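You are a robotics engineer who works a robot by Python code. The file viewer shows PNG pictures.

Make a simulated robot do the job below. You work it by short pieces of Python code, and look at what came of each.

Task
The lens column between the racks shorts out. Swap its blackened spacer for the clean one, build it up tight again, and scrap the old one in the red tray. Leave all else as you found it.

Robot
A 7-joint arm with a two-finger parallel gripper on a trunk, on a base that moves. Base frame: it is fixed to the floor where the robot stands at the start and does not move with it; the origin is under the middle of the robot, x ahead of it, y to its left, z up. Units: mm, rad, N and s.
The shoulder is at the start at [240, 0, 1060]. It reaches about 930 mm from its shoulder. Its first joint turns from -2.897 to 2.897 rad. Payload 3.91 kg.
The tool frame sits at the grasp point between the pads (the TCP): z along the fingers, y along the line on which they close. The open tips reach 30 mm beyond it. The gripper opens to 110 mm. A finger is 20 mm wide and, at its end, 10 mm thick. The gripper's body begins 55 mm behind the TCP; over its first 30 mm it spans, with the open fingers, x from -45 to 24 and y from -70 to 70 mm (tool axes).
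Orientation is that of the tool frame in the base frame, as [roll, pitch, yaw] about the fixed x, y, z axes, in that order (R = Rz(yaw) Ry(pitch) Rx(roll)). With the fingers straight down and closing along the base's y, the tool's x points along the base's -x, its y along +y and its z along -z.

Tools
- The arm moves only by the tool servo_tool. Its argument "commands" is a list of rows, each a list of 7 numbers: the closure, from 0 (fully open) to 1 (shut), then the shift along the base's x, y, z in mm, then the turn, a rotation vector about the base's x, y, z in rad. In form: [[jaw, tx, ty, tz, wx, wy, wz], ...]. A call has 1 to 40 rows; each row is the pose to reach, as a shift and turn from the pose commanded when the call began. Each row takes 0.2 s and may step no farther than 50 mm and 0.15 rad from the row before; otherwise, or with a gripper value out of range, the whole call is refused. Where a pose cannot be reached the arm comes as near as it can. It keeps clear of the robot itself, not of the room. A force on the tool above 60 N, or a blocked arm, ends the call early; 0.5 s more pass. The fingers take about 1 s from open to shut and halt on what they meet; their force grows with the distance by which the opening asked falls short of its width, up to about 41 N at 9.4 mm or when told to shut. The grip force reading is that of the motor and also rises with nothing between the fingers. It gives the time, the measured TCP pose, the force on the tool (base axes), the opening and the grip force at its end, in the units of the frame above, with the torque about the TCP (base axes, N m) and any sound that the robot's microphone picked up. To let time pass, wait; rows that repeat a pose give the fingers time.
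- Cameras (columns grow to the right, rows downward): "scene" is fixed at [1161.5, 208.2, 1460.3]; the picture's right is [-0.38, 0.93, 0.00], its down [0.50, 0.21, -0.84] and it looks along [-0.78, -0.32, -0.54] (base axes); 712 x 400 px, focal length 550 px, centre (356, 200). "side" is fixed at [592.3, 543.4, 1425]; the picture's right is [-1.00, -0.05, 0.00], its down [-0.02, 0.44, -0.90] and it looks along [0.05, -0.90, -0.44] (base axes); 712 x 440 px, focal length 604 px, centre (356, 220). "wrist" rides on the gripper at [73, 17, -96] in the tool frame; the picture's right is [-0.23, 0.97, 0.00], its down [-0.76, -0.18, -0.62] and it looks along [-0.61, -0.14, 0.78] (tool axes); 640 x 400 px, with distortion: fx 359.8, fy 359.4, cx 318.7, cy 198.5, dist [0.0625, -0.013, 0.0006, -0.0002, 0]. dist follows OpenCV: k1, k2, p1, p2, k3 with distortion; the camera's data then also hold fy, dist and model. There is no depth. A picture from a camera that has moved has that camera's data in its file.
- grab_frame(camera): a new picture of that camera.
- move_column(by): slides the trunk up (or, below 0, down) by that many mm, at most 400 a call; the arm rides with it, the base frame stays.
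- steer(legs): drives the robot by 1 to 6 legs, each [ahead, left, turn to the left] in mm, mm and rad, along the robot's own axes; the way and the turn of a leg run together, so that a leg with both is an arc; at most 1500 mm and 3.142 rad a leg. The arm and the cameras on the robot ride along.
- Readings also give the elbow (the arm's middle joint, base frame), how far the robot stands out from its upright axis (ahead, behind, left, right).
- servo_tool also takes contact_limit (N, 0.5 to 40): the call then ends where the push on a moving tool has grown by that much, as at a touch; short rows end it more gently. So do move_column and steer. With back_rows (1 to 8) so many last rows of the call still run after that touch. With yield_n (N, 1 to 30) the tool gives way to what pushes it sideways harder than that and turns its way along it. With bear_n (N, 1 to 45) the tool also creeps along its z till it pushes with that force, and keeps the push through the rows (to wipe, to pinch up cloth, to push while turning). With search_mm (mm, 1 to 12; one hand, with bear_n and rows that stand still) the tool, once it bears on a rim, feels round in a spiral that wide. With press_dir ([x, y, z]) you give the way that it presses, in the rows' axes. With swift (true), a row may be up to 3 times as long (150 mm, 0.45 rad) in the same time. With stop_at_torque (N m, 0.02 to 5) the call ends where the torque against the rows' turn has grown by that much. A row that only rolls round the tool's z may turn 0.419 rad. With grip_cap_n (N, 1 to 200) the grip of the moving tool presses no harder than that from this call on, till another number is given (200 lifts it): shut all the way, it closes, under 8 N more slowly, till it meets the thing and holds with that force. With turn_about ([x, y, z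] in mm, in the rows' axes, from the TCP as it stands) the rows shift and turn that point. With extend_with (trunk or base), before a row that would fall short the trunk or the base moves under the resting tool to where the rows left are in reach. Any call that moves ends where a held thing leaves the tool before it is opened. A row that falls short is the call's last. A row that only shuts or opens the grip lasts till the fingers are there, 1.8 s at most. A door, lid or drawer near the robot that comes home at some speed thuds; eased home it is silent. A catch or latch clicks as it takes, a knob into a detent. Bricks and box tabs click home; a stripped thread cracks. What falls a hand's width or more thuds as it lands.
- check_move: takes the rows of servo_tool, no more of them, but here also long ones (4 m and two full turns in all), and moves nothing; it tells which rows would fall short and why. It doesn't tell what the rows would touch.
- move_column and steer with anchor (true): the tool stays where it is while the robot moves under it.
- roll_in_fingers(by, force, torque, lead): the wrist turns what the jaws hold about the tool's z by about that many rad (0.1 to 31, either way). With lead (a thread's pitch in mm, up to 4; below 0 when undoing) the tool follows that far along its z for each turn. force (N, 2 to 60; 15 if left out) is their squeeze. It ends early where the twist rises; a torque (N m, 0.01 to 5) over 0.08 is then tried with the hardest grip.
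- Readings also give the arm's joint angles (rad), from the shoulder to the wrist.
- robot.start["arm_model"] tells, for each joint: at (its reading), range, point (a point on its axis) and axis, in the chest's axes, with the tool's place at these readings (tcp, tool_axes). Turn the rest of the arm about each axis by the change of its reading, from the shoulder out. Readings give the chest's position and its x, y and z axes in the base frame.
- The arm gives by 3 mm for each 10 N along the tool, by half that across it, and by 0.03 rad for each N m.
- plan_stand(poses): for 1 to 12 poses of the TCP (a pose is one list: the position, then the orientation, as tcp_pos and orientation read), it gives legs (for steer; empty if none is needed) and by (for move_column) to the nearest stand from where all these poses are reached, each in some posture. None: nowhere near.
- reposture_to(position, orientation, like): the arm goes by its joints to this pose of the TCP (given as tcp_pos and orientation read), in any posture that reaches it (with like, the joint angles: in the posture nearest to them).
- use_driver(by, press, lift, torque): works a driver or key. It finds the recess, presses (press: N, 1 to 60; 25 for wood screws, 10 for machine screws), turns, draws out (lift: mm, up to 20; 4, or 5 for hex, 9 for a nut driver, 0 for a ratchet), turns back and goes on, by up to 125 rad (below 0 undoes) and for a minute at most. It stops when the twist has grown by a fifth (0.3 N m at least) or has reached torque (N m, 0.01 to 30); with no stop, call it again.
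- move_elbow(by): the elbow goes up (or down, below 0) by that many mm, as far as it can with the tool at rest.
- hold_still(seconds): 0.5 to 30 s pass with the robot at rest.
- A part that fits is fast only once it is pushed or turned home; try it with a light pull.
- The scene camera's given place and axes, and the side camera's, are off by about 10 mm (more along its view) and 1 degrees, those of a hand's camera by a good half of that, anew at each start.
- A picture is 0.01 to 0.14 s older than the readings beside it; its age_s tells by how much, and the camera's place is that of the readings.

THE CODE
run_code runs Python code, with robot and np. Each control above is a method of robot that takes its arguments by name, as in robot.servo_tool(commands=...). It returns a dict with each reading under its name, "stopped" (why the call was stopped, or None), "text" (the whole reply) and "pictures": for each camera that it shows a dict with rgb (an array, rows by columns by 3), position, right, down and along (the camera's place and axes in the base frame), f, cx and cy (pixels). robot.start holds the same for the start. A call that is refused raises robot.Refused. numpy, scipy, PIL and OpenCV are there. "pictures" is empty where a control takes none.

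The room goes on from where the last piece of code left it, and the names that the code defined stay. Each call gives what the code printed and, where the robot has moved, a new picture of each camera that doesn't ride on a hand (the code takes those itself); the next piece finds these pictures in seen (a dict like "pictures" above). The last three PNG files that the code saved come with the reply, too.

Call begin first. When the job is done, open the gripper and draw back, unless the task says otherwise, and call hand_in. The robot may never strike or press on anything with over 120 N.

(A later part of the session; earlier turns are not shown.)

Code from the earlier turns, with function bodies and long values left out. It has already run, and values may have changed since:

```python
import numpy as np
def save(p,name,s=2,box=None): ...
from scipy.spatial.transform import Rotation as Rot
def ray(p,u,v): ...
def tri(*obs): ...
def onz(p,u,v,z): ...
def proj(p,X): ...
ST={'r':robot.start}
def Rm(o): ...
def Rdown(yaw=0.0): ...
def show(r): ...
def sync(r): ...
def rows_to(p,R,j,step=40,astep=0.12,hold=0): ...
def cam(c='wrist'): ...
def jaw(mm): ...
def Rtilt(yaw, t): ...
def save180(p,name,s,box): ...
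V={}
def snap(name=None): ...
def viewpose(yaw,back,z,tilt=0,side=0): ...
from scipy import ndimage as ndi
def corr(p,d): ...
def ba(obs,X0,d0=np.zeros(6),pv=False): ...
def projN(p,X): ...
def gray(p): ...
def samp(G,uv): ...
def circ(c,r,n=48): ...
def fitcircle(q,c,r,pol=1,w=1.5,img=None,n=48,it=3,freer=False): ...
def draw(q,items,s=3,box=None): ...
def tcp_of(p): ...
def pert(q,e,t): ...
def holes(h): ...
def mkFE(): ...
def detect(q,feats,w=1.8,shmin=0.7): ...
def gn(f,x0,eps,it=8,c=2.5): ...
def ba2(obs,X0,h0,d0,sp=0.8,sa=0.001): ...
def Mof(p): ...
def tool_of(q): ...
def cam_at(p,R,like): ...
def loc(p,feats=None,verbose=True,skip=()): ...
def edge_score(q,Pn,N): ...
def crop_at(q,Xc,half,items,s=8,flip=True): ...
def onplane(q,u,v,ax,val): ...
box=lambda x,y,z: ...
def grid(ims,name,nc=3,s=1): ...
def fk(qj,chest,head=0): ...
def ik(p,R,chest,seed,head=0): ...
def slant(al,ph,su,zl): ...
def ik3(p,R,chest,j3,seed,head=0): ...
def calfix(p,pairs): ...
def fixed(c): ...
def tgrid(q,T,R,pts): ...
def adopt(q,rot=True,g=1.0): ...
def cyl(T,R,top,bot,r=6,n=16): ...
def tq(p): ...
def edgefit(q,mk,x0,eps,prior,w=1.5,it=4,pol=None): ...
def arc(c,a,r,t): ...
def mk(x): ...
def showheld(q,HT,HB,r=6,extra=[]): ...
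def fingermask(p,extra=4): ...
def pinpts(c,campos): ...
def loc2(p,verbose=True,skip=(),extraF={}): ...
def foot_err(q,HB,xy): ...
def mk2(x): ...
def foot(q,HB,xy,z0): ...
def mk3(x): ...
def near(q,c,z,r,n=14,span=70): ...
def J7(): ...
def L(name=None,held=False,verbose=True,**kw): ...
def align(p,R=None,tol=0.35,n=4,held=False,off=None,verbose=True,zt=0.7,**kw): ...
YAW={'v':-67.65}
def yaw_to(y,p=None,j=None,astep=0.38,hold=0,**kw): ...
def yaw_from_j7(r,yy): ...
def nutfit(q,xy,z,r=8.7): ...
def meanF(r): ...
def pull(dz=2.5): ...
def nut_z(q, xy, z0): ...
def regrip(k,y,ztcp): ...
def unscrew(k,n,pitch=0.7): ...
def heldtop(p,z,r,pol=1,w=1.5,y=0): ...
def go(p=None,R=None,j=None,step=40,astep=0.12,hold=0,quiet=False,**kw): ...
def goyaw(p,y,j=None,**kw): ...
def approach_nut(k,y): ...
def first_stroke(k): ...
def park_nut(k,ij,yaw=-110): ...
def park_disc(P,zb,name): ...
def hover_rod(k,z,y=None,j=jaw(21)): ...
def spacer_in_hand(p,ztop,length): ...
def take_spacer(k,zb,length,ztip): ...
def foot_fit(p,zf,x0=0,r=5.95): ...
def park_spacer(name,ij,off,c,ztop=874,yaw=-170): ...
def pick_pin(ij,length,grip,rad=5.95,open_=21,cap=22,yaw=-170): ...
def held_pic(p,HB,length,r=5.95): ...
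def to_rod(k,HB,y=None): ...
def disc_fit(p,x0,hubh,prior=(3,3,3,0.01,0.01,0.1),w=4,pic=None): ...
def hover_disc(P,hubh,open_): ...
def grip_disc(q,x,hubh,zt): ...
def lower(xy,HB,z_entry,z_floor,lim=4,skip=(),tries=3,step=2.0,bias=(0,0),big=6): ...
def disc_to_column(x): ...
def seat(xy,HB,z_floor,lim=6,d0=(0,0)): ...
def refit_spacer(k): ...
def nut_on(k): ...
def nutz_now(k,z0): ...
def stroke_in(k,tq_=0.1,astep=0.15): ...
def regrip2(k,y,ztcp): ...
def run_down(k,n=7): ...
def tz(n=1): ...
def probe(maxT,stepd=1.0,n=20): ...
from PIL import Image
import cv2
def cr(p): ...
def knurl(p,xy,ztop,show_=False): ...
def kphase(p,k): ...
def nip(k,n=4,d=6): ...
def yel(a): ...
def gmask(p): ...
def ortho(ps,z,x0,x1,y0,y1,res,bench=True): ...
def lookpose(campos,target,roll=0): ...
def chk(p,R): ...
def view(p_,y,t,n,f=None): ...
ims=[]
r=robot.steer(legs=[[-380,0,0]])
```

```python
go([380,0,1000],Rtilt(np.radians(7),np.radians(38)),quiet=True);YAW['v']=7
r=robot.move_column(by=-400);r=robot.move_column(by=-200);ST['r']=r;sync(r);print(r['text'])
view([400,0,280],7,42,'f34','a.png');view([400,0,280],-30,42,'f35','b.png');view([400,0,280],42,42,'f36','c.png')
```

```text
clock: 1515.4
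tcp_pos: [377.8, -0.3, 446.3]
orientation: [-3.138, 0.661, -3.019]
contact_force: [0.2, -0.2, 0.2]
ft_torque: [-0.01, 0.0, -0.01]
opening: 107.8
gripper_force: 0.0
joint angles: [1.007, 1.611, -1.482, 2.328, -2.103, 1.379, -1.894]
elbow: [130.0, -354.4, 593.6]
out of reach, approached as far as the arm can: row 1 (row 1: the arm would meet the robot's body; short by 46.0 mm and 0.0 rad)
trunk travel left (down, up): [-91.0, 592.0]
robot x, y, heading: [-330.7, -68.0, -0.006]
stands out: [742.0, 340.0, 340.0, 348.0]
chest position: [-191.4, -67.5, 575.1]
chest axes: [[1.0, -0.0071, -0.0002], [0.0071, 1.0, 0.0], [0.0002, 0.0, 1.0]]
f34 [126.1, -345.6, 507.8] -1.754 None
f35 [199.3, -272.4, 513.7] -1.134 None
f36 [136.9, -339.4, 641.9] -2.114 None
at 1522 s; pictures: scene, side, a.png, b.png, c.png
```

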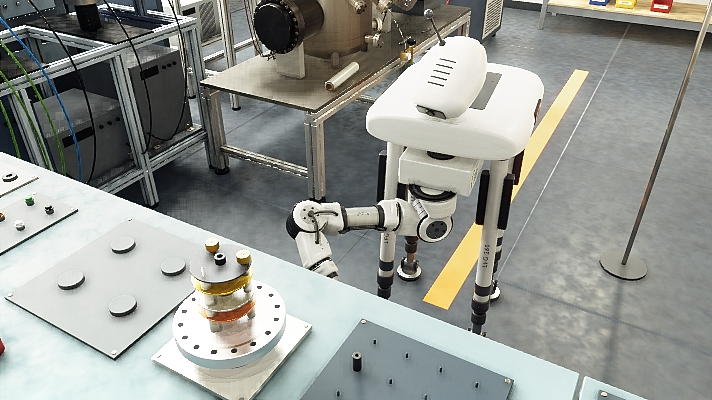

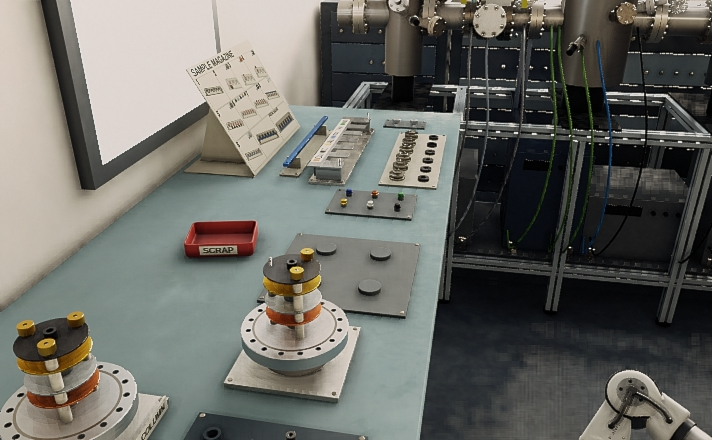

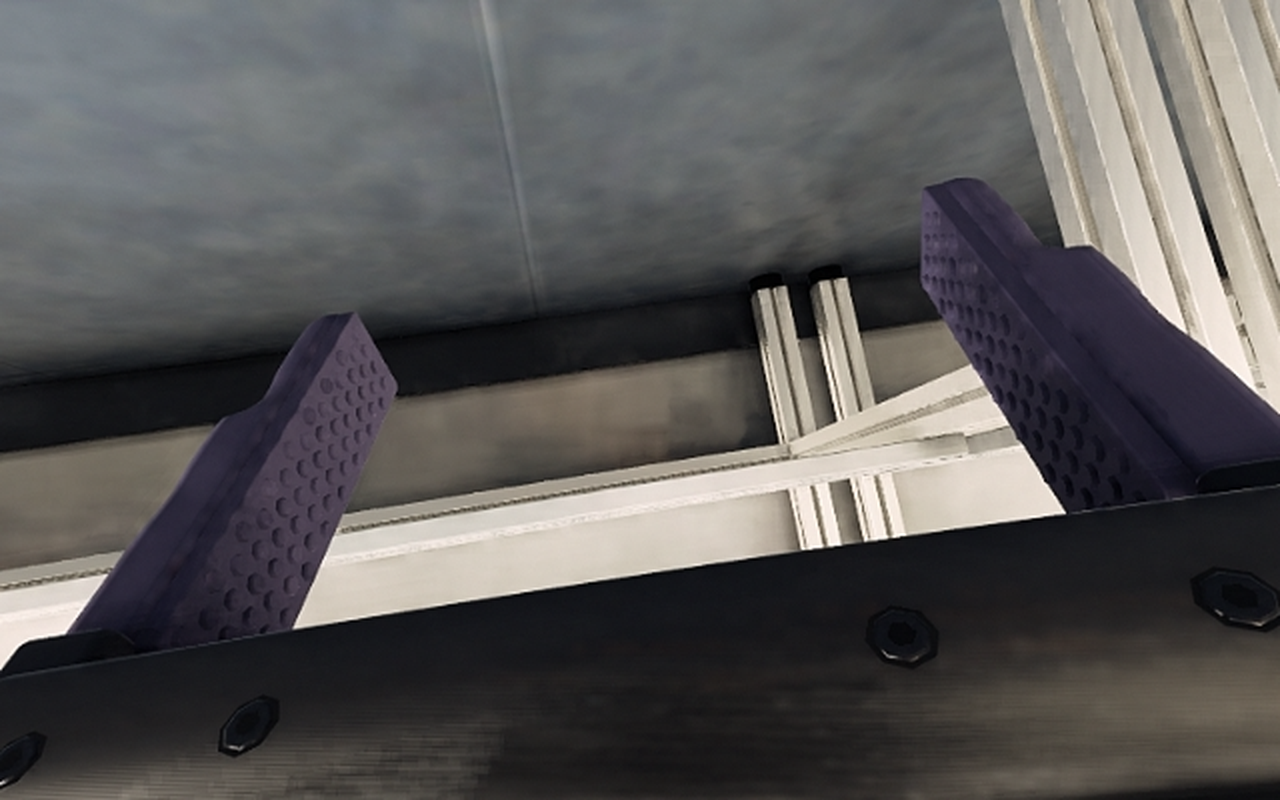

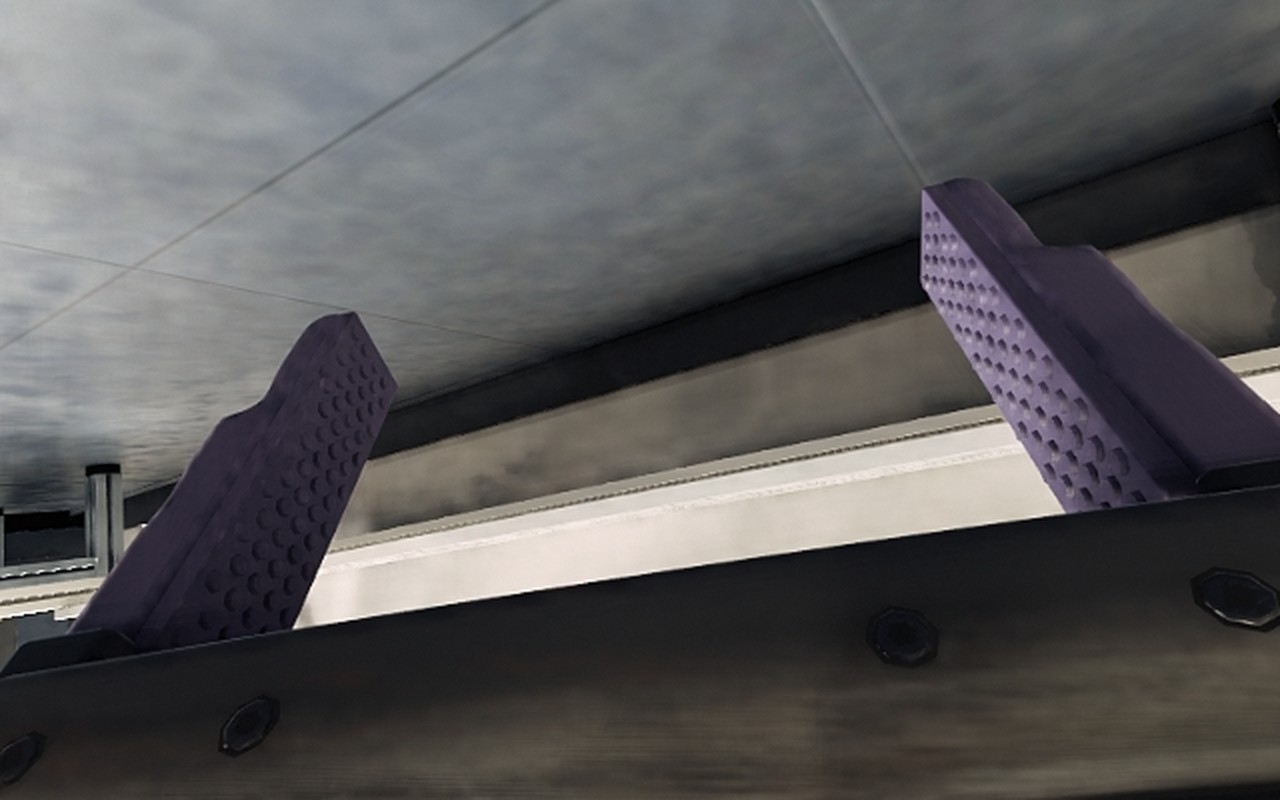

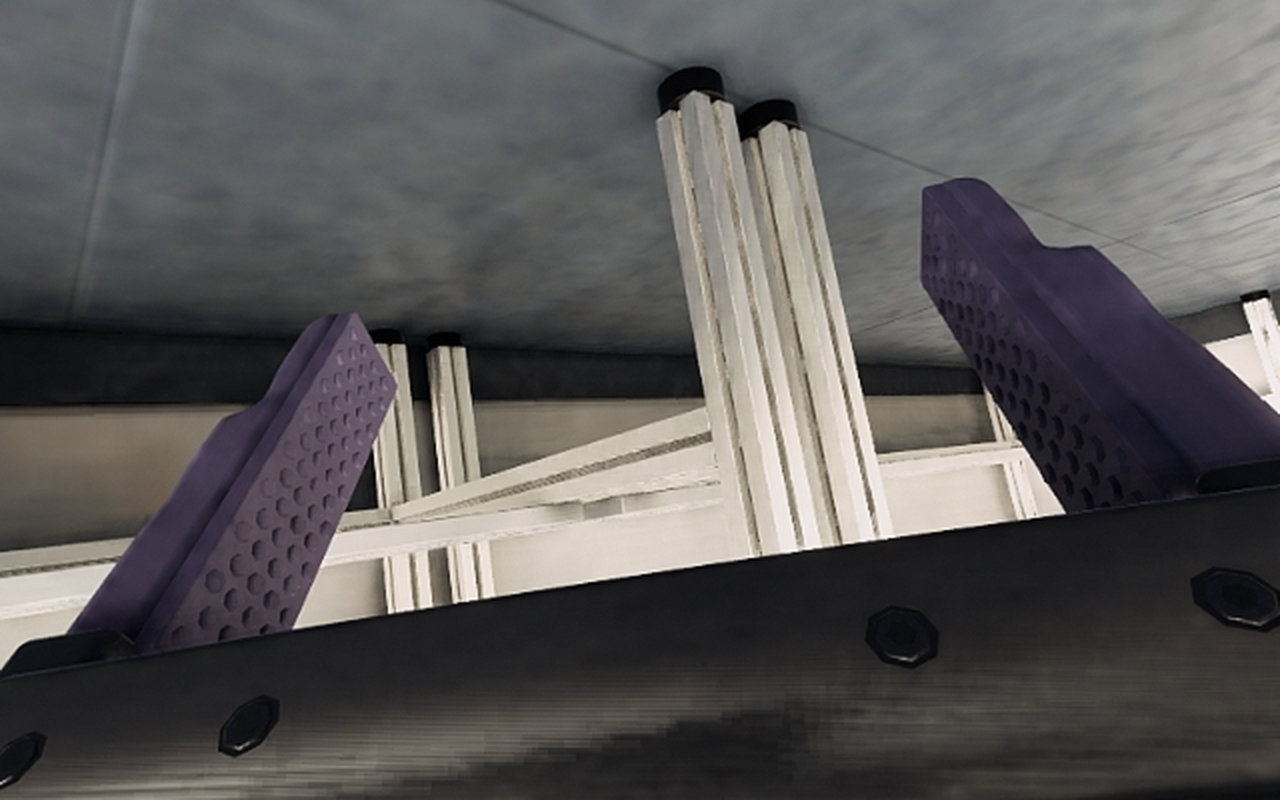

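```python
view([330,380,280],30,42,'f37','a.png');view([350,100,280],-20,42,'f38');view([350,-250,280],-62,42,'f39','b.png');view([300,-300,280],-100,42,'f40','c.png')
```

```text
f37 [261.0, -38.2, 515.6] -1.627 None
f38 [245.5, -198.8, 540.1] -0.997 None
f39 [77.3, -387.6, 579.4] -0.932 None
f40 [84.7, -378.6, 588.9] -0.504 None
at 1535 s; pictures: scene, side, a.png, b.png, c.png
```

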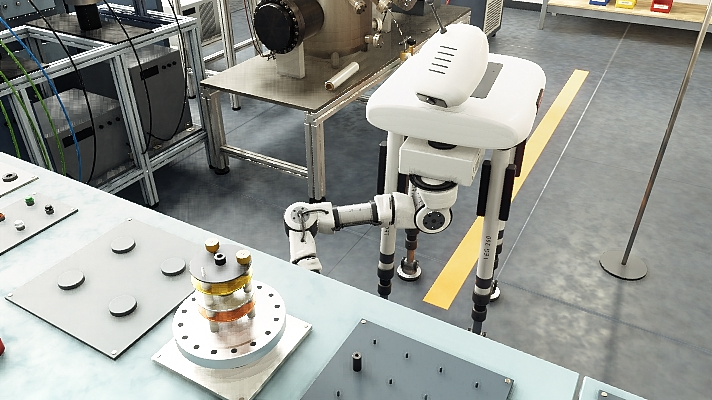

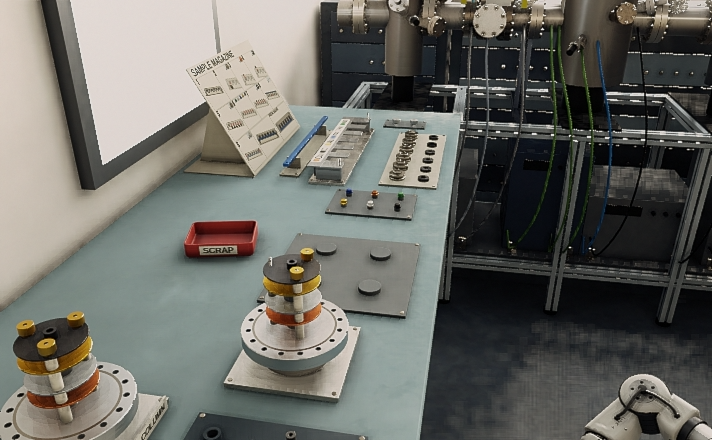

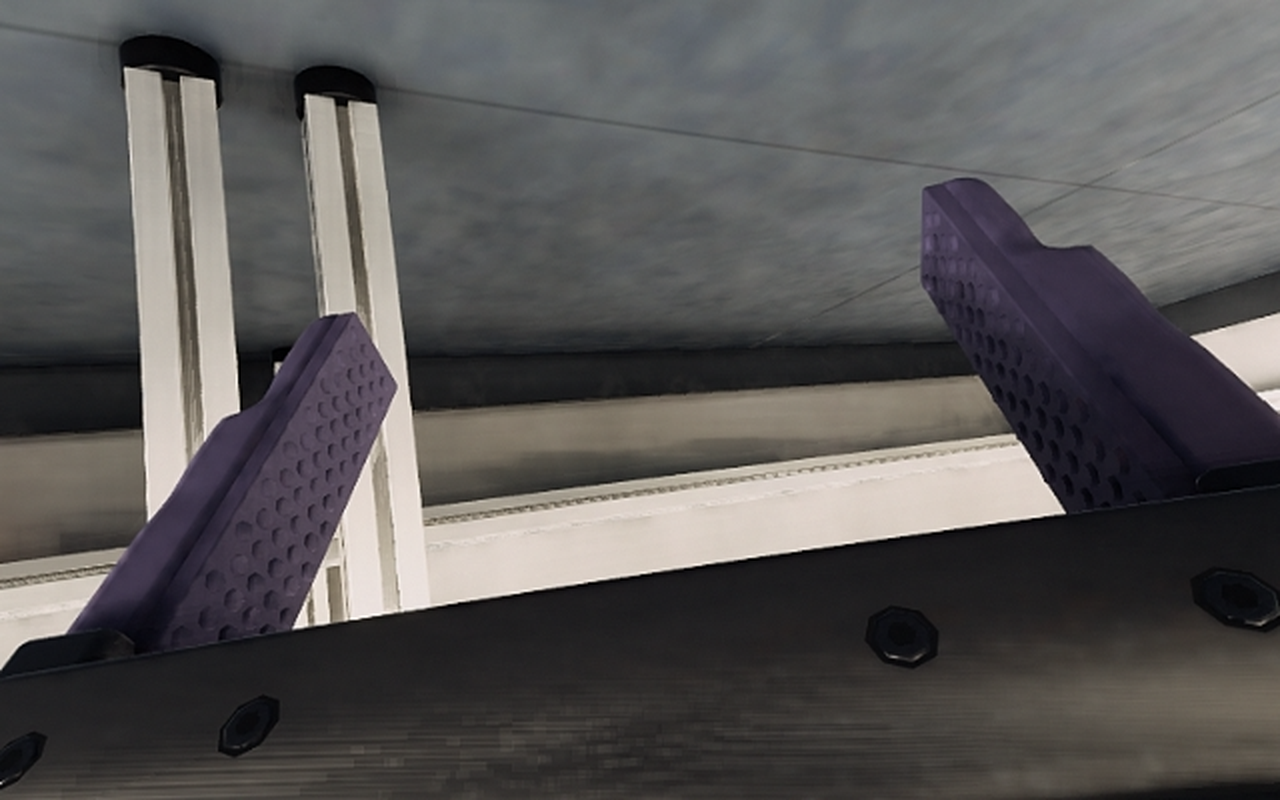

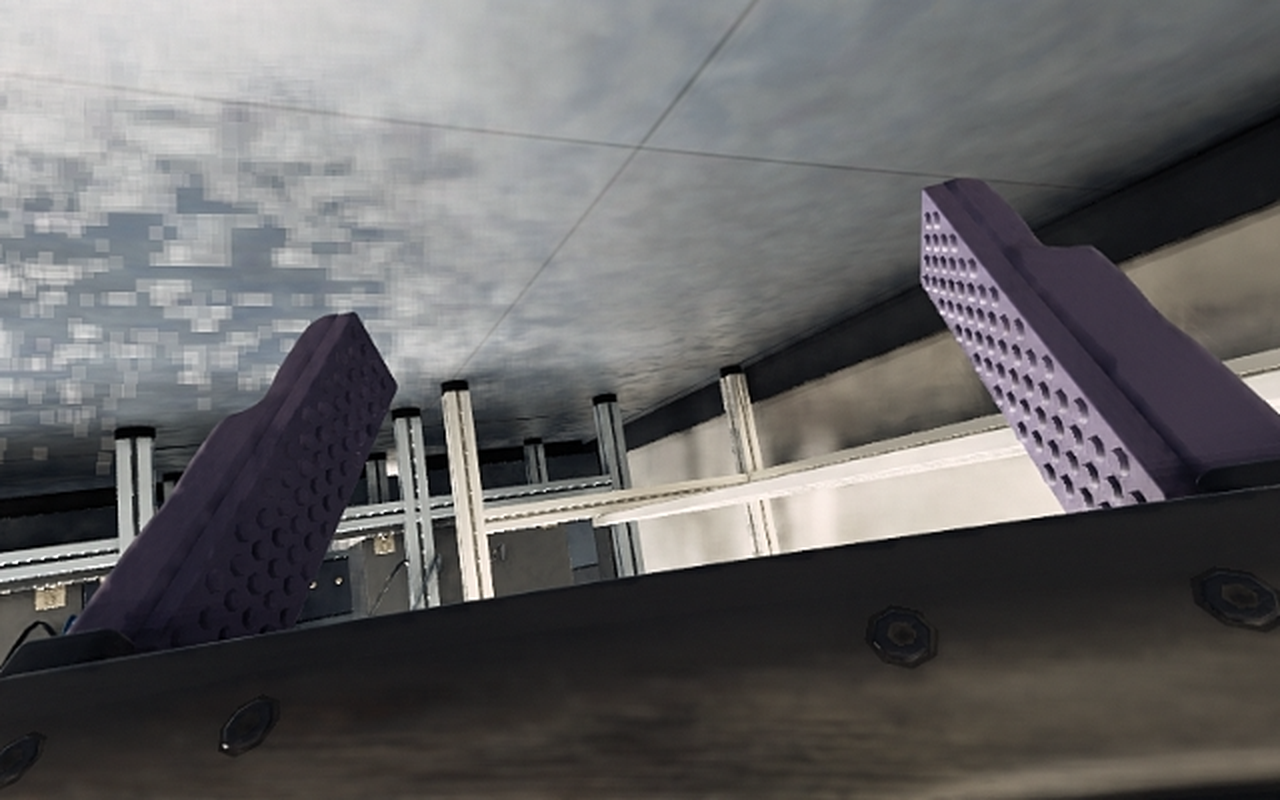

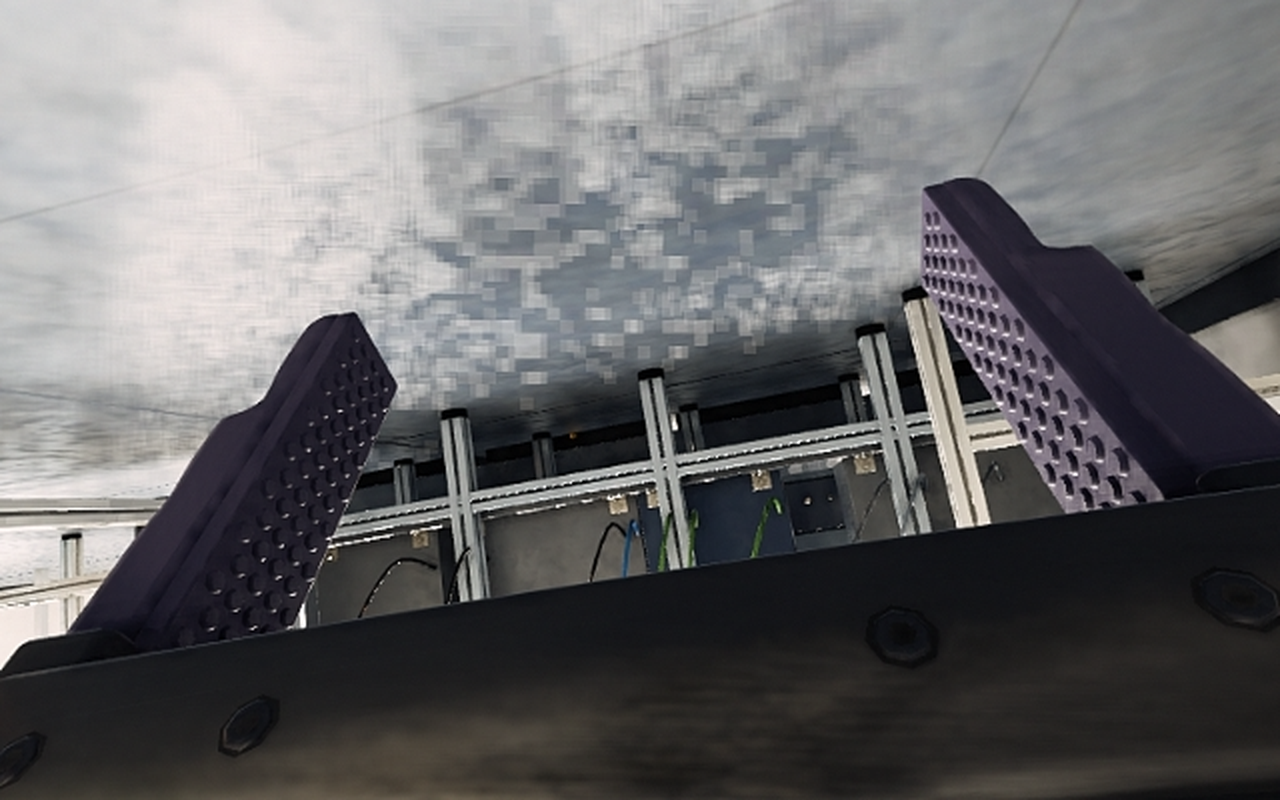

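```python
def avgsnap(name,n=6):
    ps=[snap() for i in range(n)];p=ps[0];p['rgb']=np.mean([q['rgb'].astype(float) for q in ps],0);V[name]=p;return p
def zoom(p,u,v,w,f,s=8,g=0.55,flip=True):
    a=p['rgb'][max(0,int(v-w*0.6)):int(v+w*0.6),max(0,int(u-w)):int(u+w)].astype(float);a=(255*(a/255)**g).clip(0,255).astype(np.uint8)
    if flip: a=a[::-1,::-1]
    Image.fromarray(a).resize((a.shape[1]*s,a.shape[0]*s),Image.BICUBIC).save(f)
p=avgsnap('f40');zoom(p,286,217,100,'a.png')
y=yel(p['rgb']);w=(y[210:225,279:294]-0.15).clip(0);vv,uu=np.mgrid[210:225,279:294];u,v=(w*uu).sum()/w.sum(),(w*vv).sum()/w.sum();print(u,v,onz(p,u,v,9),p['position'])
for n,(a,b) in dict(leg1=(325,186),leg2=(227,206),leg3=(435,163),b1=(270,217),b2=(344,203),b3=(424,189),b4=(200,231)).items(): print(n,onz(p,a,b,0))
```

```text
286.2107929412377 217.3885839815483 [ -539.4 -2187.8     9. ] [ 335.1 -187.4  300.9]
leg1 [  -84.9 -1589.4     0. ]
leg2 [ -530.7 -1546.3     0. ]
leg3 [  354.7 -1623.3     0. ]
b1 [ -603.7 -2100.3     0. ]
b2 [ -158.4 -2151.2     0. ]
b3 [  278.9 -2240.2     0. ]
b4 [-1077.2 -2075.      0. ]
at 1535 s; pictures: a.png
```

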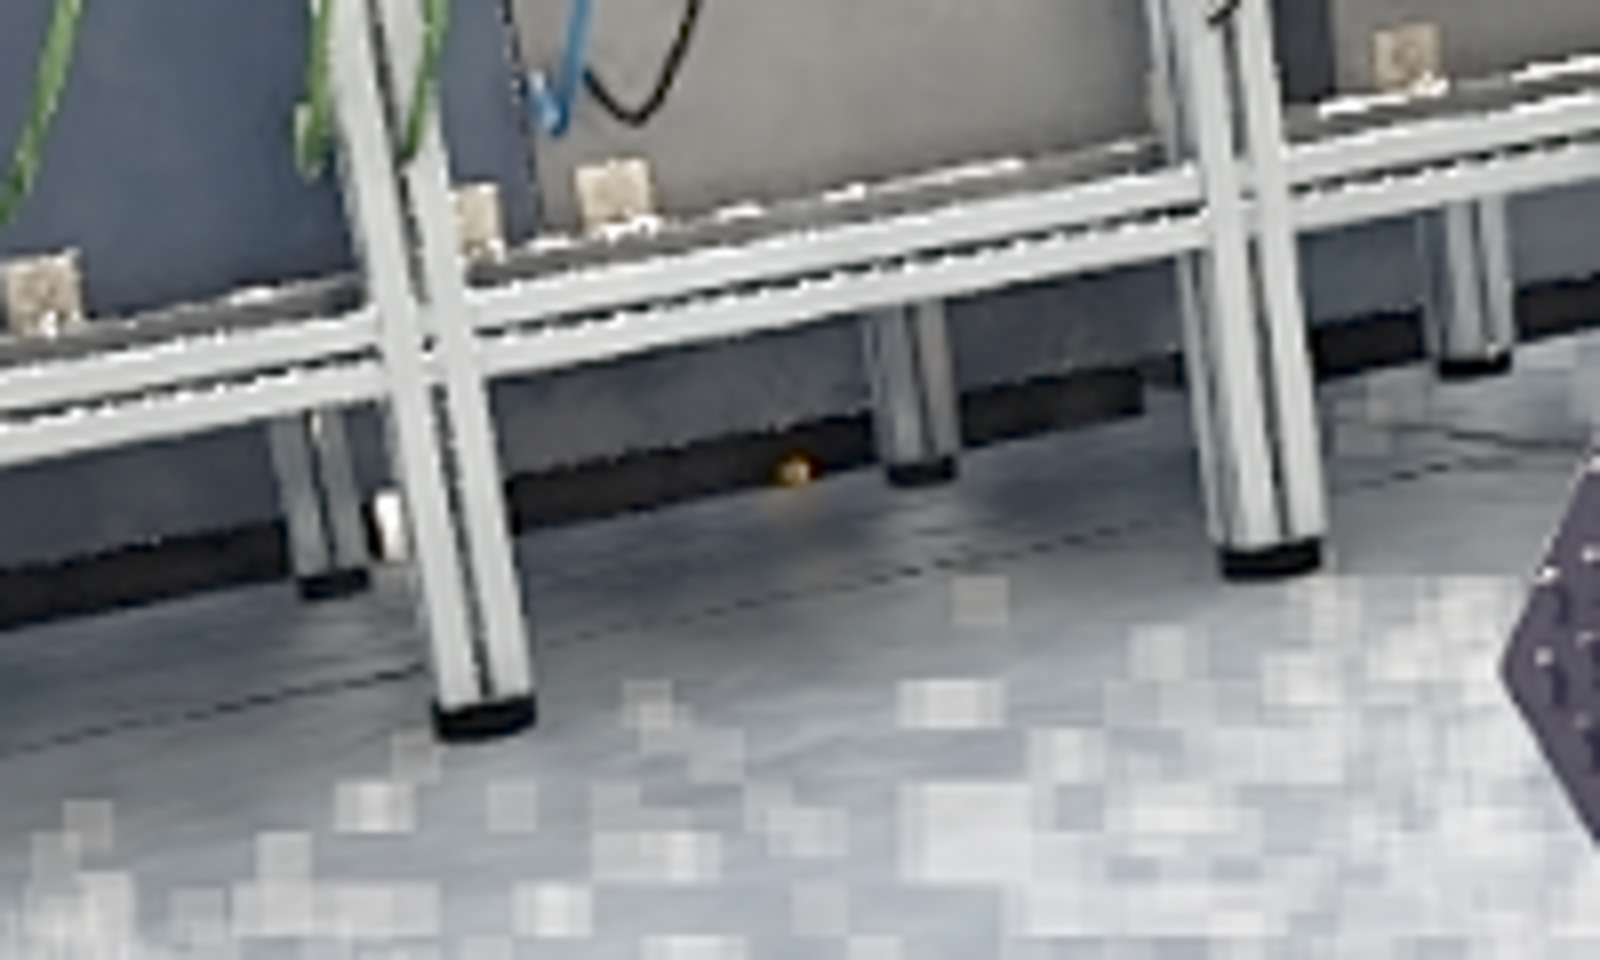

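```python
import json
print(json.dumps(robot.start['arm_model'],indent=0).replace('\n',' '))
print({k:v for k,v in robot.start.items() if k not in('pictures','arm_model','text')})
print(robot.start['text'])
print(ST['r']['text'])
```

```text
{ "at": [ 0.72867, 1.98287, -0.7669, 2.01236, -0.77981, 2.00992, -1.49505 ], "range": [ [ -2.86234, 2.86234 ], [ -1.15192, 2.16421 ], [ -2.56563, 2.56563 ], [ 0.03491, 2.56563 ], [ -2.86234, 2.86234 ], [ -2.00713, 2.00713 ], [ -3.00197, 3.00197 ] ], "point": [ [ 100.0, 0.0, 100.0 ], [ 100.0, 0.0, 0.0 ], [ 173.8, -65.9, 43.2 ], [ 354.8, -194.6, 167.4 ], [ 372.4, -99.4, 239.2 ], [ 355.5, 121.5, 343.3 ], [ 355.6, 121.5, 273.3 ] ], "axis": [ [ 0.0, 0.0, -1.0 ], [ -0.6659, -0.7461, 0.0 ], [ 0.6836, -0.6101, 0.4004 ], [ -0.6868, -0.3522, 0.6359 ], [ -0.0689, 0.9024, 0.4253 ], [ -0.9971, -0.0759, -0.0006 ], [ 0.0006, 0.0002, -1.0 ] ], "slides": [ false, false, false, false, false, false, false ], "tcp": [ 355.7, 121.5, 138.3 ], "tool_axes": [ [ -1.0, -0.0002, -0.0006 ], [ -0.0002, 1.0, 0.0002 ], [ 0.0006, 0.0002, -1.0 ] ] }
{'stopped': None, 'clock': 0.0, 'tcp_pos': [496.5, 121.5, 1198.9], 'orientation': [-3.141, 0.0, -3.142], 'contact_force': [-1.0, -0.1, -0.6], 'ft_torque': [0.02, 0.0, 0.0], 'opening': 110.0, 'gripper_force': 0.1, 'joint angles': [0.728, 1.983, -0.766, 2.012, -0.78, 2.011, -1.496], 'elbow': [493.8, -194.9, 1230.3], 'trunk travel left (down, up)': [-575.0, 107.0], 'robot x, y, heading': [1.6, 0.5, 0.001], 'stands out': [573.0, 340.0, 340.0, 340.0], 'chest position': [139.9, -0.2, 1059.2], 'chest axes': [[1.0, 0.0, 0.0], [0.0, 1.0, 0.0], [0.0, 0.0, 1.0]]}
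clock: 0.0
tcp_pos: [496.5, 121.5, 1198.9]
orientation: [-3.141, 0.0, -3.142]
contact_force: [-1.0, -0.1, -0.6]
ft_torque: [0.02, 0.0, 0.0]
opening: 110.0
gripper_force: 0.1
joint angles: [0.728, 1.983, -0.766, 2.012, -0.78, 2.011, -1.496]
elbow: [493.8, -194.9, 1230.3]
trunk travel left (down, up): [-575.0, 107.0]
robot x, y, heading: [1.6, 0.5, 0.001]
stands out: [573.0, 340.0, 340.0, 340.0]
chest position: [139.9, -0.2, 1059.2]
chest axes: [[1.0, 0.0, 0.0], [0.0, 1.0, 0.0], [0.0, 0.0, 1.0]]
clock: 1534.8
tcp_pos: [299.1, -300.1, 278.7]
orientation: [3.139, 0.736, 1.398]
contact_force: [0.5, -0.6, 0.2]
mean force: [-0.36, -0.18, 0.08]
ft_torque: [-0.01, 0.01, 0.01]
opening: 107.8
gripper_force: 0.0
joint angles: [1.145, 1.587, -2.046, 1.963, -2.119, 1.772, -0.504]
elbow: [84.7, -378.6, 588.9]
joints allow a turn about the tool's z of: [1.396, -2.618]
trunk travel left (down, up): [-86.0, 596.0]
robot x, y, heading: [-330.7, -68.0, -0.006]
stands out: [710.0, 340.0, 340.0, 389.0]
chest position: [-191.5, -66.0, 601.3]
chest axes: [[1.0, -0.0071, 0.0], [0.0071, 1.0, 0.0], [0.0, 0.0, 1.0]]
at 1535 s; pictures: none, as the robot has not moved
```

```python
sc=fixed('scene');sd=fixed('side')
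for n,(u,v,z) in dict(tl1=(317,203,0),tl2=(222,172,0),fl=(153,206,0),pole=(623,265,0)).items(): print(n,onz(sc,u,v,z))
for n,(u,v,z) in dict(f1=(443,301,0),f2=(550,312,0),f3=(664,324,0),blue0=(284,165,895),blue1=(327,117,895)).items(): print(n,onz(sd,u,v,z))
def height_at(p,xy,u,v):
    o,d=ray(p,u,v);t=((np.array(xy)-o[:2])@d[:2])/(d[:2]@d[:2]);return (o+t*d).round(0)
print('table top',height_at(sc,onz(sc,317,203,0)[:2],313,112),'frame top',height_at(sd,onz(sd,550,312,0)[:2],580,133),'rail',height_at(sd,onz(sd,550,312,0)[:2],556,275),height_at(p,[-85,-1589],286+100-430/8,217+60-372/8))
a=np.mean([robot.grab_frame(camera='side')['pictures']['side']['rgb'].astype(float) for i in range(5)],0)
Image.fromarray(a[40:230,170:470].astype(np.uint8)).resize((1800,1140),Image.BICUBIC).save('a.png')
Image.fromarray((255*(a[0:340,320:712]/255)**0.6).astype(np.uint8)).resize((1568,1360),Image.BICUBIC).save('b.png')
```

```text
tl1 [-840.3 -792.6    0. ]
tl2 [ -928.4 -1391.4     0. ]
fl [ -525.6 -1517.1     0. ]
pole [-879.7  583.9    0. ]
f1 [  350.2 -1623.7     0. ]
f2 [  -83.8 -1567.6     0. ]
f3 [ -519.1 -1509.3     0. ]
blue0 [ 853.6 -846.9  895. ]
blue1 [  789.6 -1271.9   895. ]
table top [-841. -791.  477.] frame top [  -83. -1568.   766.] rail [  -83. -1568.   177.] [  -85. -1589.   187.]
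at 1535 s; pictures: a.png, b.png
```

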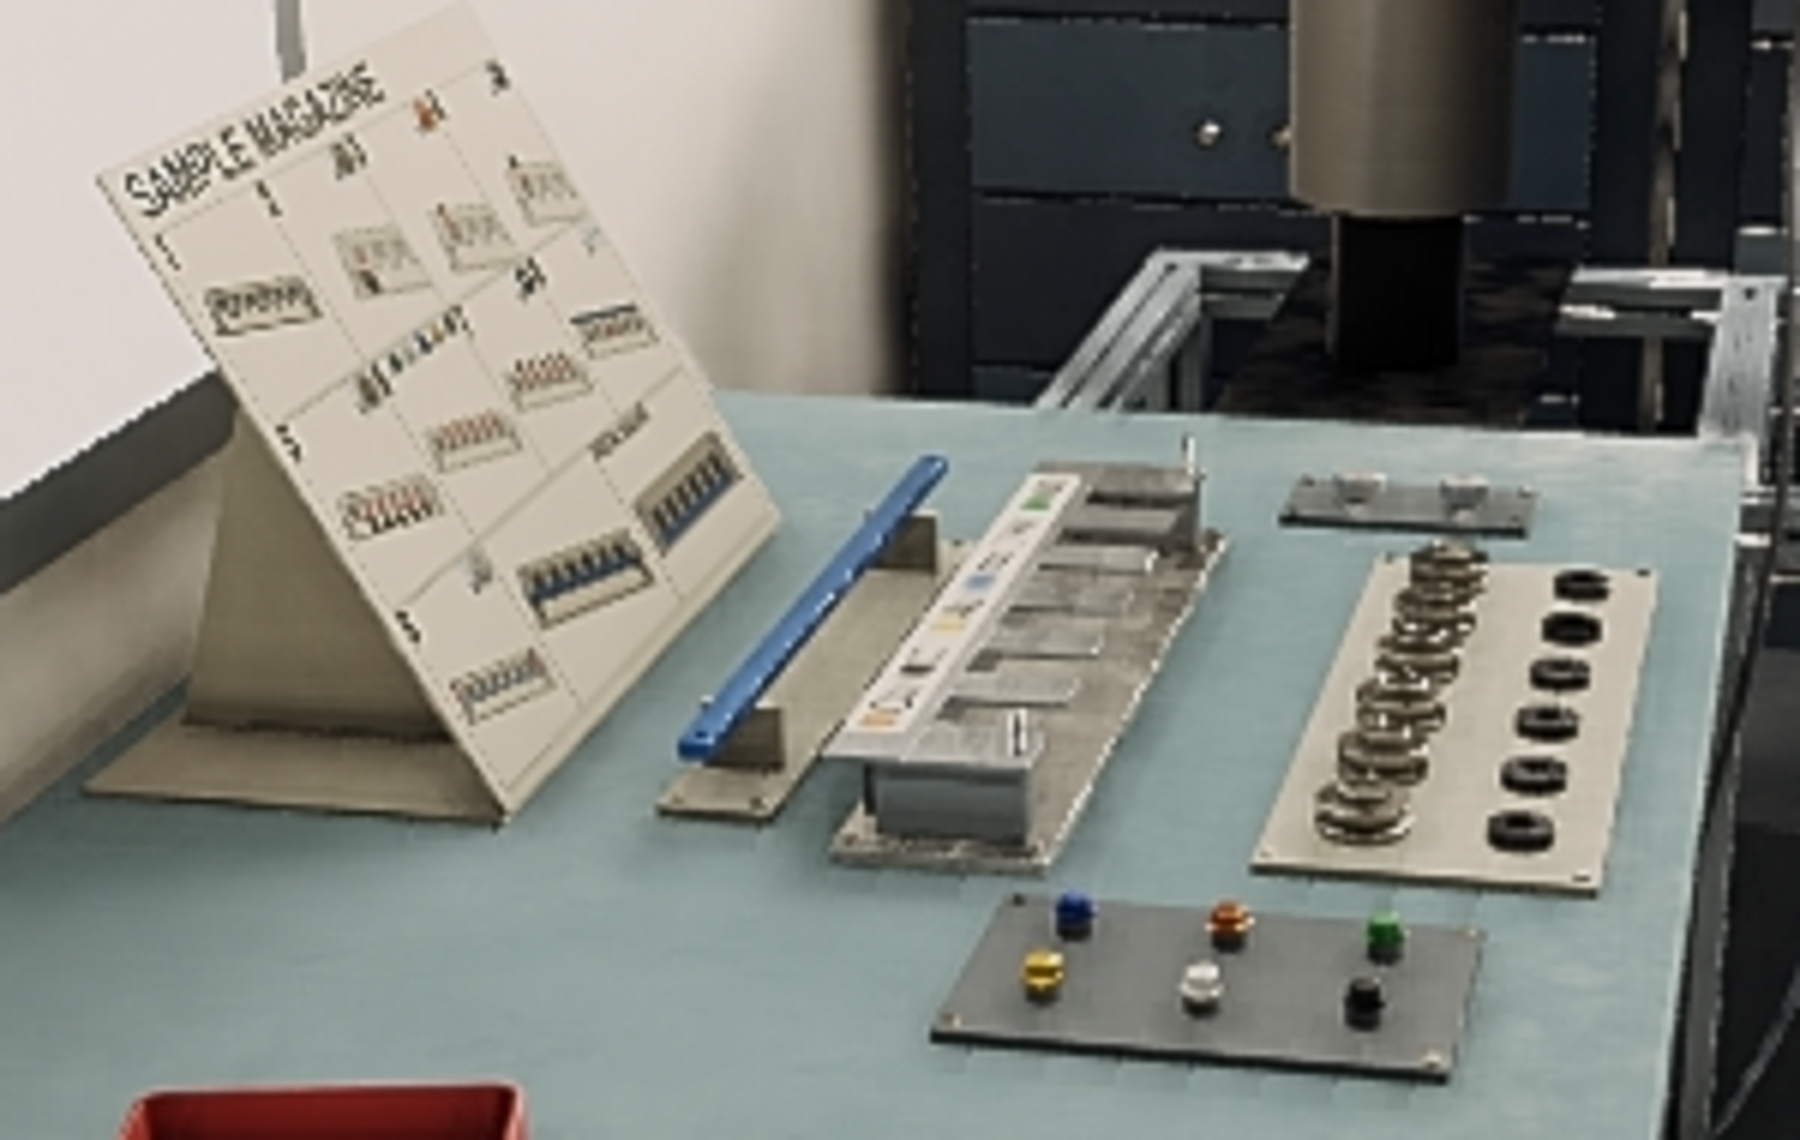

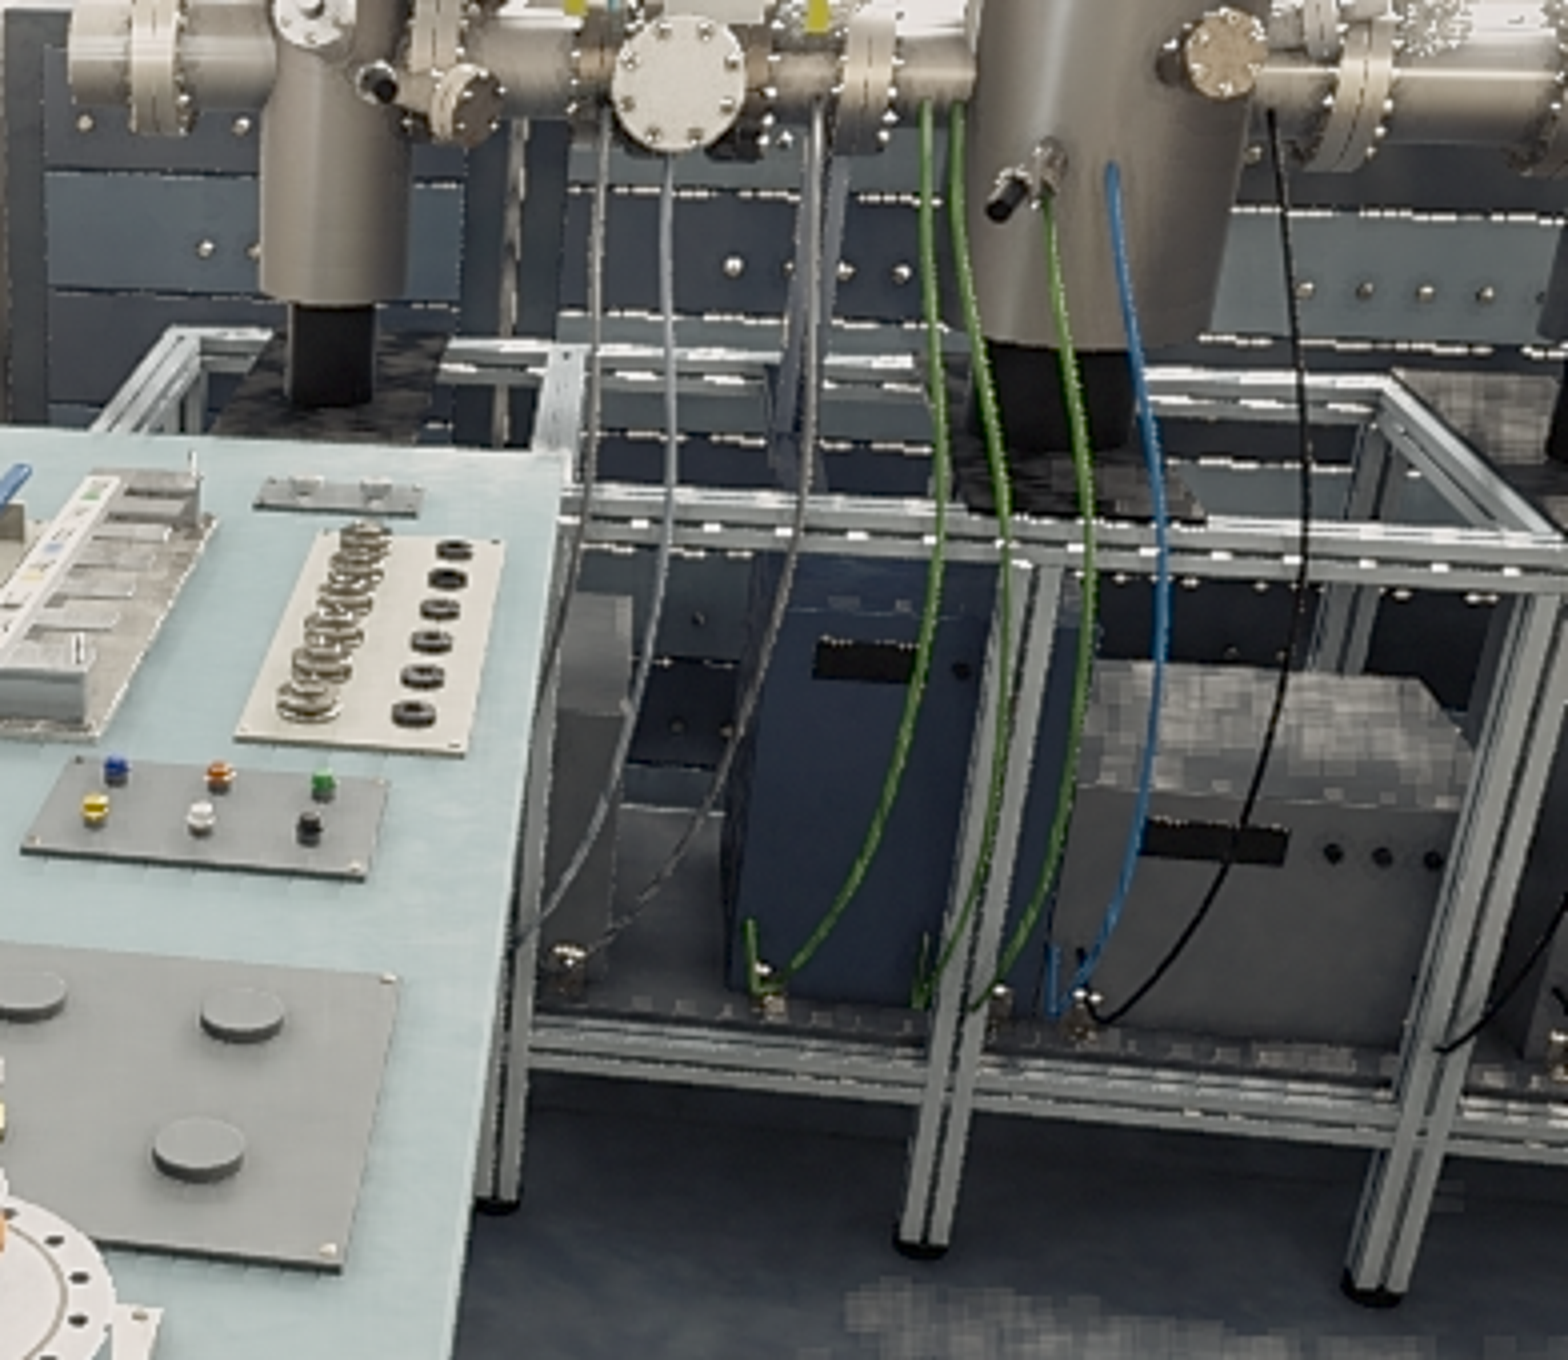

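```python
view([280,-100,330],-30,42,'tmp');view([260,-70,330],0,42,'tmp')
def drive(legs,**kw):
    r=robot.steer(legs=[[float(x) for x in l] for l in legs],**kw);ST['r']=r;sync(r);print('base',r['robot x, y, heading'],'tcp',r['tcp_pos'],'elbow',r['elbow'],'stop',r['stopped']);return r
r=drive([[0,0,np.radians(-96.3)]])
r=drive([[560,80,0]])
YAW['v']=-96.6
p=avgsnap('u0');save(p,'a.png',2)
```

```text
tmp [134.2, -341.0, 660.9] -0.85 None
would fall short: row 2, 3, 4, 5 (row 2: joint 4 at its end (1 is at the shoulder); short by 8.0 mm and 0.105 rad; the last pose is in reach with the trunk moved by 450.0 mm; with extend_with the robot looks for a place from which the rows are in reach)
base [-333.5, -63.7, -1.668] tcp [-421.4, -672.4, 327.7] elbow [-648.4, -504.2, 662.8] stop None
base [-304.4, -634.0, -1.665] tcp [-394.6, -1237.7, 328.6] elbow [-624.5, -1072.7, 662.6] stop None
Traceback (most recent call last):
  File "code139", line 7, in <module>
    p=avgsnap('u0');save(p,'a.png',2)
                    ~~~~^^^^^^^^^^^^^
  File "code1", line 7, in save
    im=Image.fromarray(p['rgb'])
TypeError: Cannot handle this data type: (1, 1, 3), <f8
at 1546 s; pictures: scene, side
```

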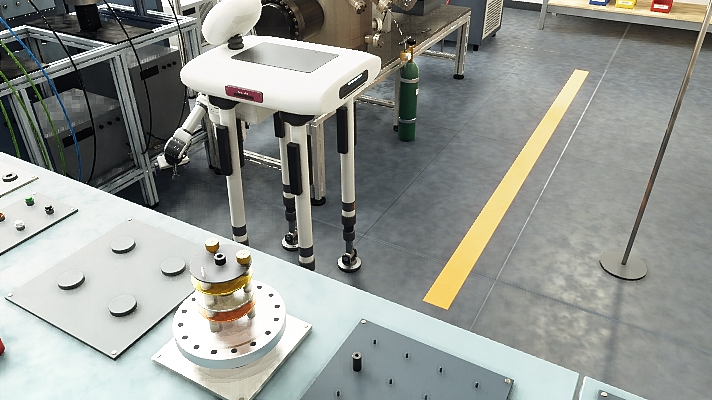

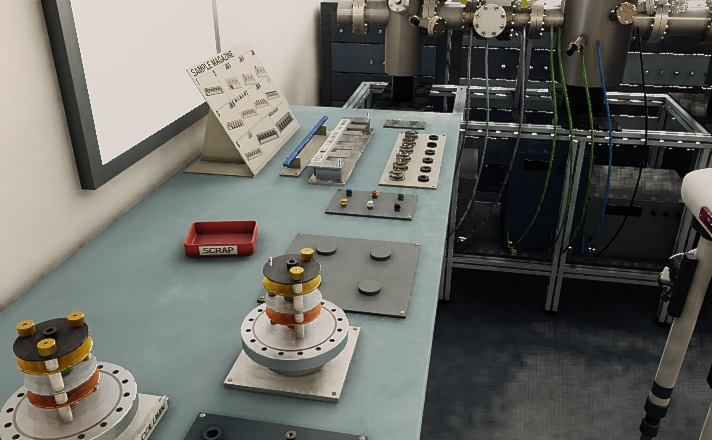

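```python
def avgsnap(name,n=5):
    ps=[snap() for i in range(n)];p=ps[0];p['rgb']=np.mean([q['rgb'].astype(float) for q in ps],0).round().astype(np.uint8);V[name]=p;return p
def saveg(p,f,s=2,g=0.65,flip=True):
    a=(255*(p['rgb']/255)**g).astype(np.uint8)
    if flip: a=a[::-1,::-1]
    Image.fromarray(a).resize((a.shape[1]*s,a.shape[0]*s),Image.BICUBIC).save(f)
if view([-400,-1330,250],-105,42,'tmp') is not None and view([-400,-1340,140],-100,48,'u1') is not None:
    saveg(avgsnap('u1'),'a.png')
    if view([-200,-1380,140],-105,48,'u2') is not None: saveg(avgsnap('u2'),'b.png')
print(ST['r']['text'])
```

```text
tmp [-617.3, -1087.4, 636.3] -1.096 None
would fall short: row 1, 2, 3 (row 1: joint 5 at its end (1 is at the shoulder); short by 18.0 mm and 0.017 rad; no clear posture reaches the last pose from here; it does with the base -141.0 mm ahead and 141.0 to the left; it does with the tool turned by [0.209, 0.087, -0.14] rad about the base axes; with extend_with the robot looks for a place from which the rows are in reach)
clock: 1547.7
tcp_pos: [-398.4, -1329.7, 250.6]
orientation: [-3.14, 0.735, 1.312]
contact_force: [-0.1, 0.3, 0.0]
mean force: [-0.06, -0.13, -0.35]
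ft_torque: [0.01, -0.02, -0.02]
opening: 107.8
gripper_force: 0.1
joint angles: [0.902, 1.728, -2.307, 2.215, -2.796, 1.073, -1.096]
elbow: [-617.3, -1087.4, 636.3]
joints allow a turn about the tool's z of: [1.222, -2.269]
trunk travel left (down, up): [-120.0, 563.0]
robot x, y, heading: [-304.4, -634.5, -1.665]
stands out: [740.0, 340.0, 340.0, 343.0]
chest position: [-320.0, -772.6, 604.6]
chest axes: [[-0.0953, -0.9954, 0.0], [0.9954, -0.0953, 0.0], [0.0, 0.0, 1.0]]
at 1548 s; pictures: scene, side
```

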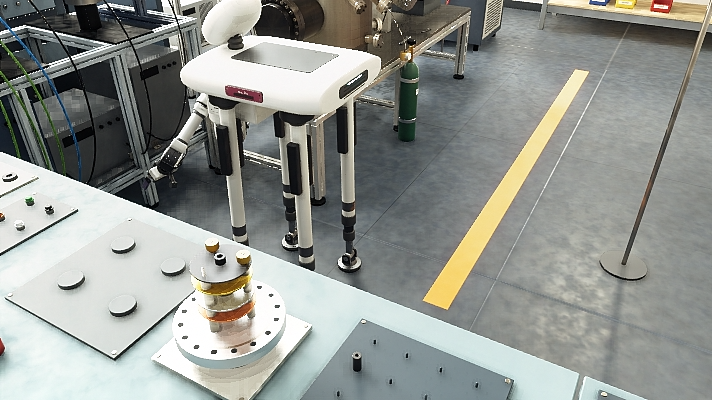

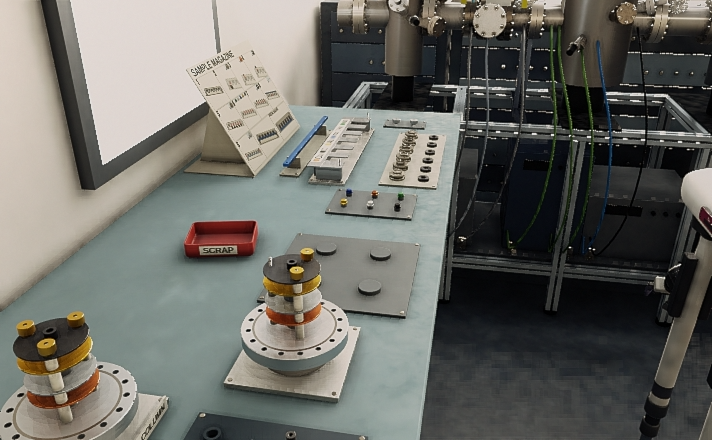

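```python
AM=robot.start['arm_model'];AT=np.array(AM['at']);PT=np.array(AM['point']);AX=np.array(AM['axis']);AX/=np.linalg.norm(AX,axis=1)[:,None];RG=np.array(AM['range'])
T0=np.array(AM['tcp']);TA=np.array(AM['tool_axes']).T
def fk(q,cp,ca):
    """returns joint points(7), axes(7), tcp, R in base frame; ca: rows are chest axes"""
    R=np.eye(3);t=np.zeros(3);P=[];A=[]
    for i in range(7):
        P.append(R@PT[i]+t);A.append(R@AX[i])
        Ri=Rot.from_rotvec(AX[i]*(q[i]-AT[i])).as_matrix();t=t+R@(PT[i]-Ri@PT[i]);R=R@Ri
    C=np.array(ca).T;cp=np.array(cp)
    return np.array(P)@C.T+cp,np.array(A)@C.T,C@(R@T0+t)+cp,C@R@TA
def fkr(r=None):
    r=r or ST['r'];return fk(r['joint angles'],r['chest position'],r['chest axes'])
P,A,t,Rm=fkr();print(P.round(0),t.round(1),ST['r']['tcp_pos'],Rot.from_matrix(Rm).as_euler('xyz').round(3))
P0=fk(np.zeros(7),[0,0,0],np.eye(3));print(P0[0].round(1),P0[1].round(2),P0[2].round(1),P0[3].round(2))
r=robot.move_column(by=-100);ST['r']=r;sync(r);print(r['text'])
saveg(avgsnap('u1'),'a.png')
```

```text
[[ -330.  -872.   705.]
 [ -330.  -872.   605.]
 [ -419.  -930.   621.]
 [ -617. -1089.   637.]
 [ -548. -1144.   556.]
 [ -364. -1198.   403.]
 [ -376. -1244.   351.]] [ -399.6 -1331.1   251. ] [-398.4, -1329.7, 250.6] [-3.14   0.735  1.313]
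[[ 100.     0.   100. ]
 [ 100.     0.     0. ]
 [ 100.    -0.  -108. ]
 [ 135.2   -0.  -360. ]
 [  99.9   -0.1 -475.2]
 [  99.9   -0.1 -720. ]
 [  99.9   -0.  -790. ]] [[ 0.  0. -1.]
 [ 0. -1.  0.]
 [-0.  0. -1.]
 [ 0. -1. -0.]
 [-0.  0. -1.]
 [-0. -1. -0.]
 [-0.  0. -1.]] [  99.9   -0.  -925. ] [[-1.  0. -0.]
 [ 0.  1.  0.]
 [ 0.  0. -1.]]
Traceback (most recent call last):
  File "code141", line 15, in <module>
    r=robot.move_column(by=-100);ST['r']=r;sync(r);print(r['text'])
                                           ~~~~^^^
  File "code3", line 10, in sync
    CMD['p']=np.array(r['tcp_pos'],float);CMD['R']=Rm(r['orientation']);ST['r']=r
                                                   ~~^^^^^^^^^^^^^^^^^^
TypeError: 'numpy.ndarray' object is not callable
at 1549 s; pictures: scene, side
```

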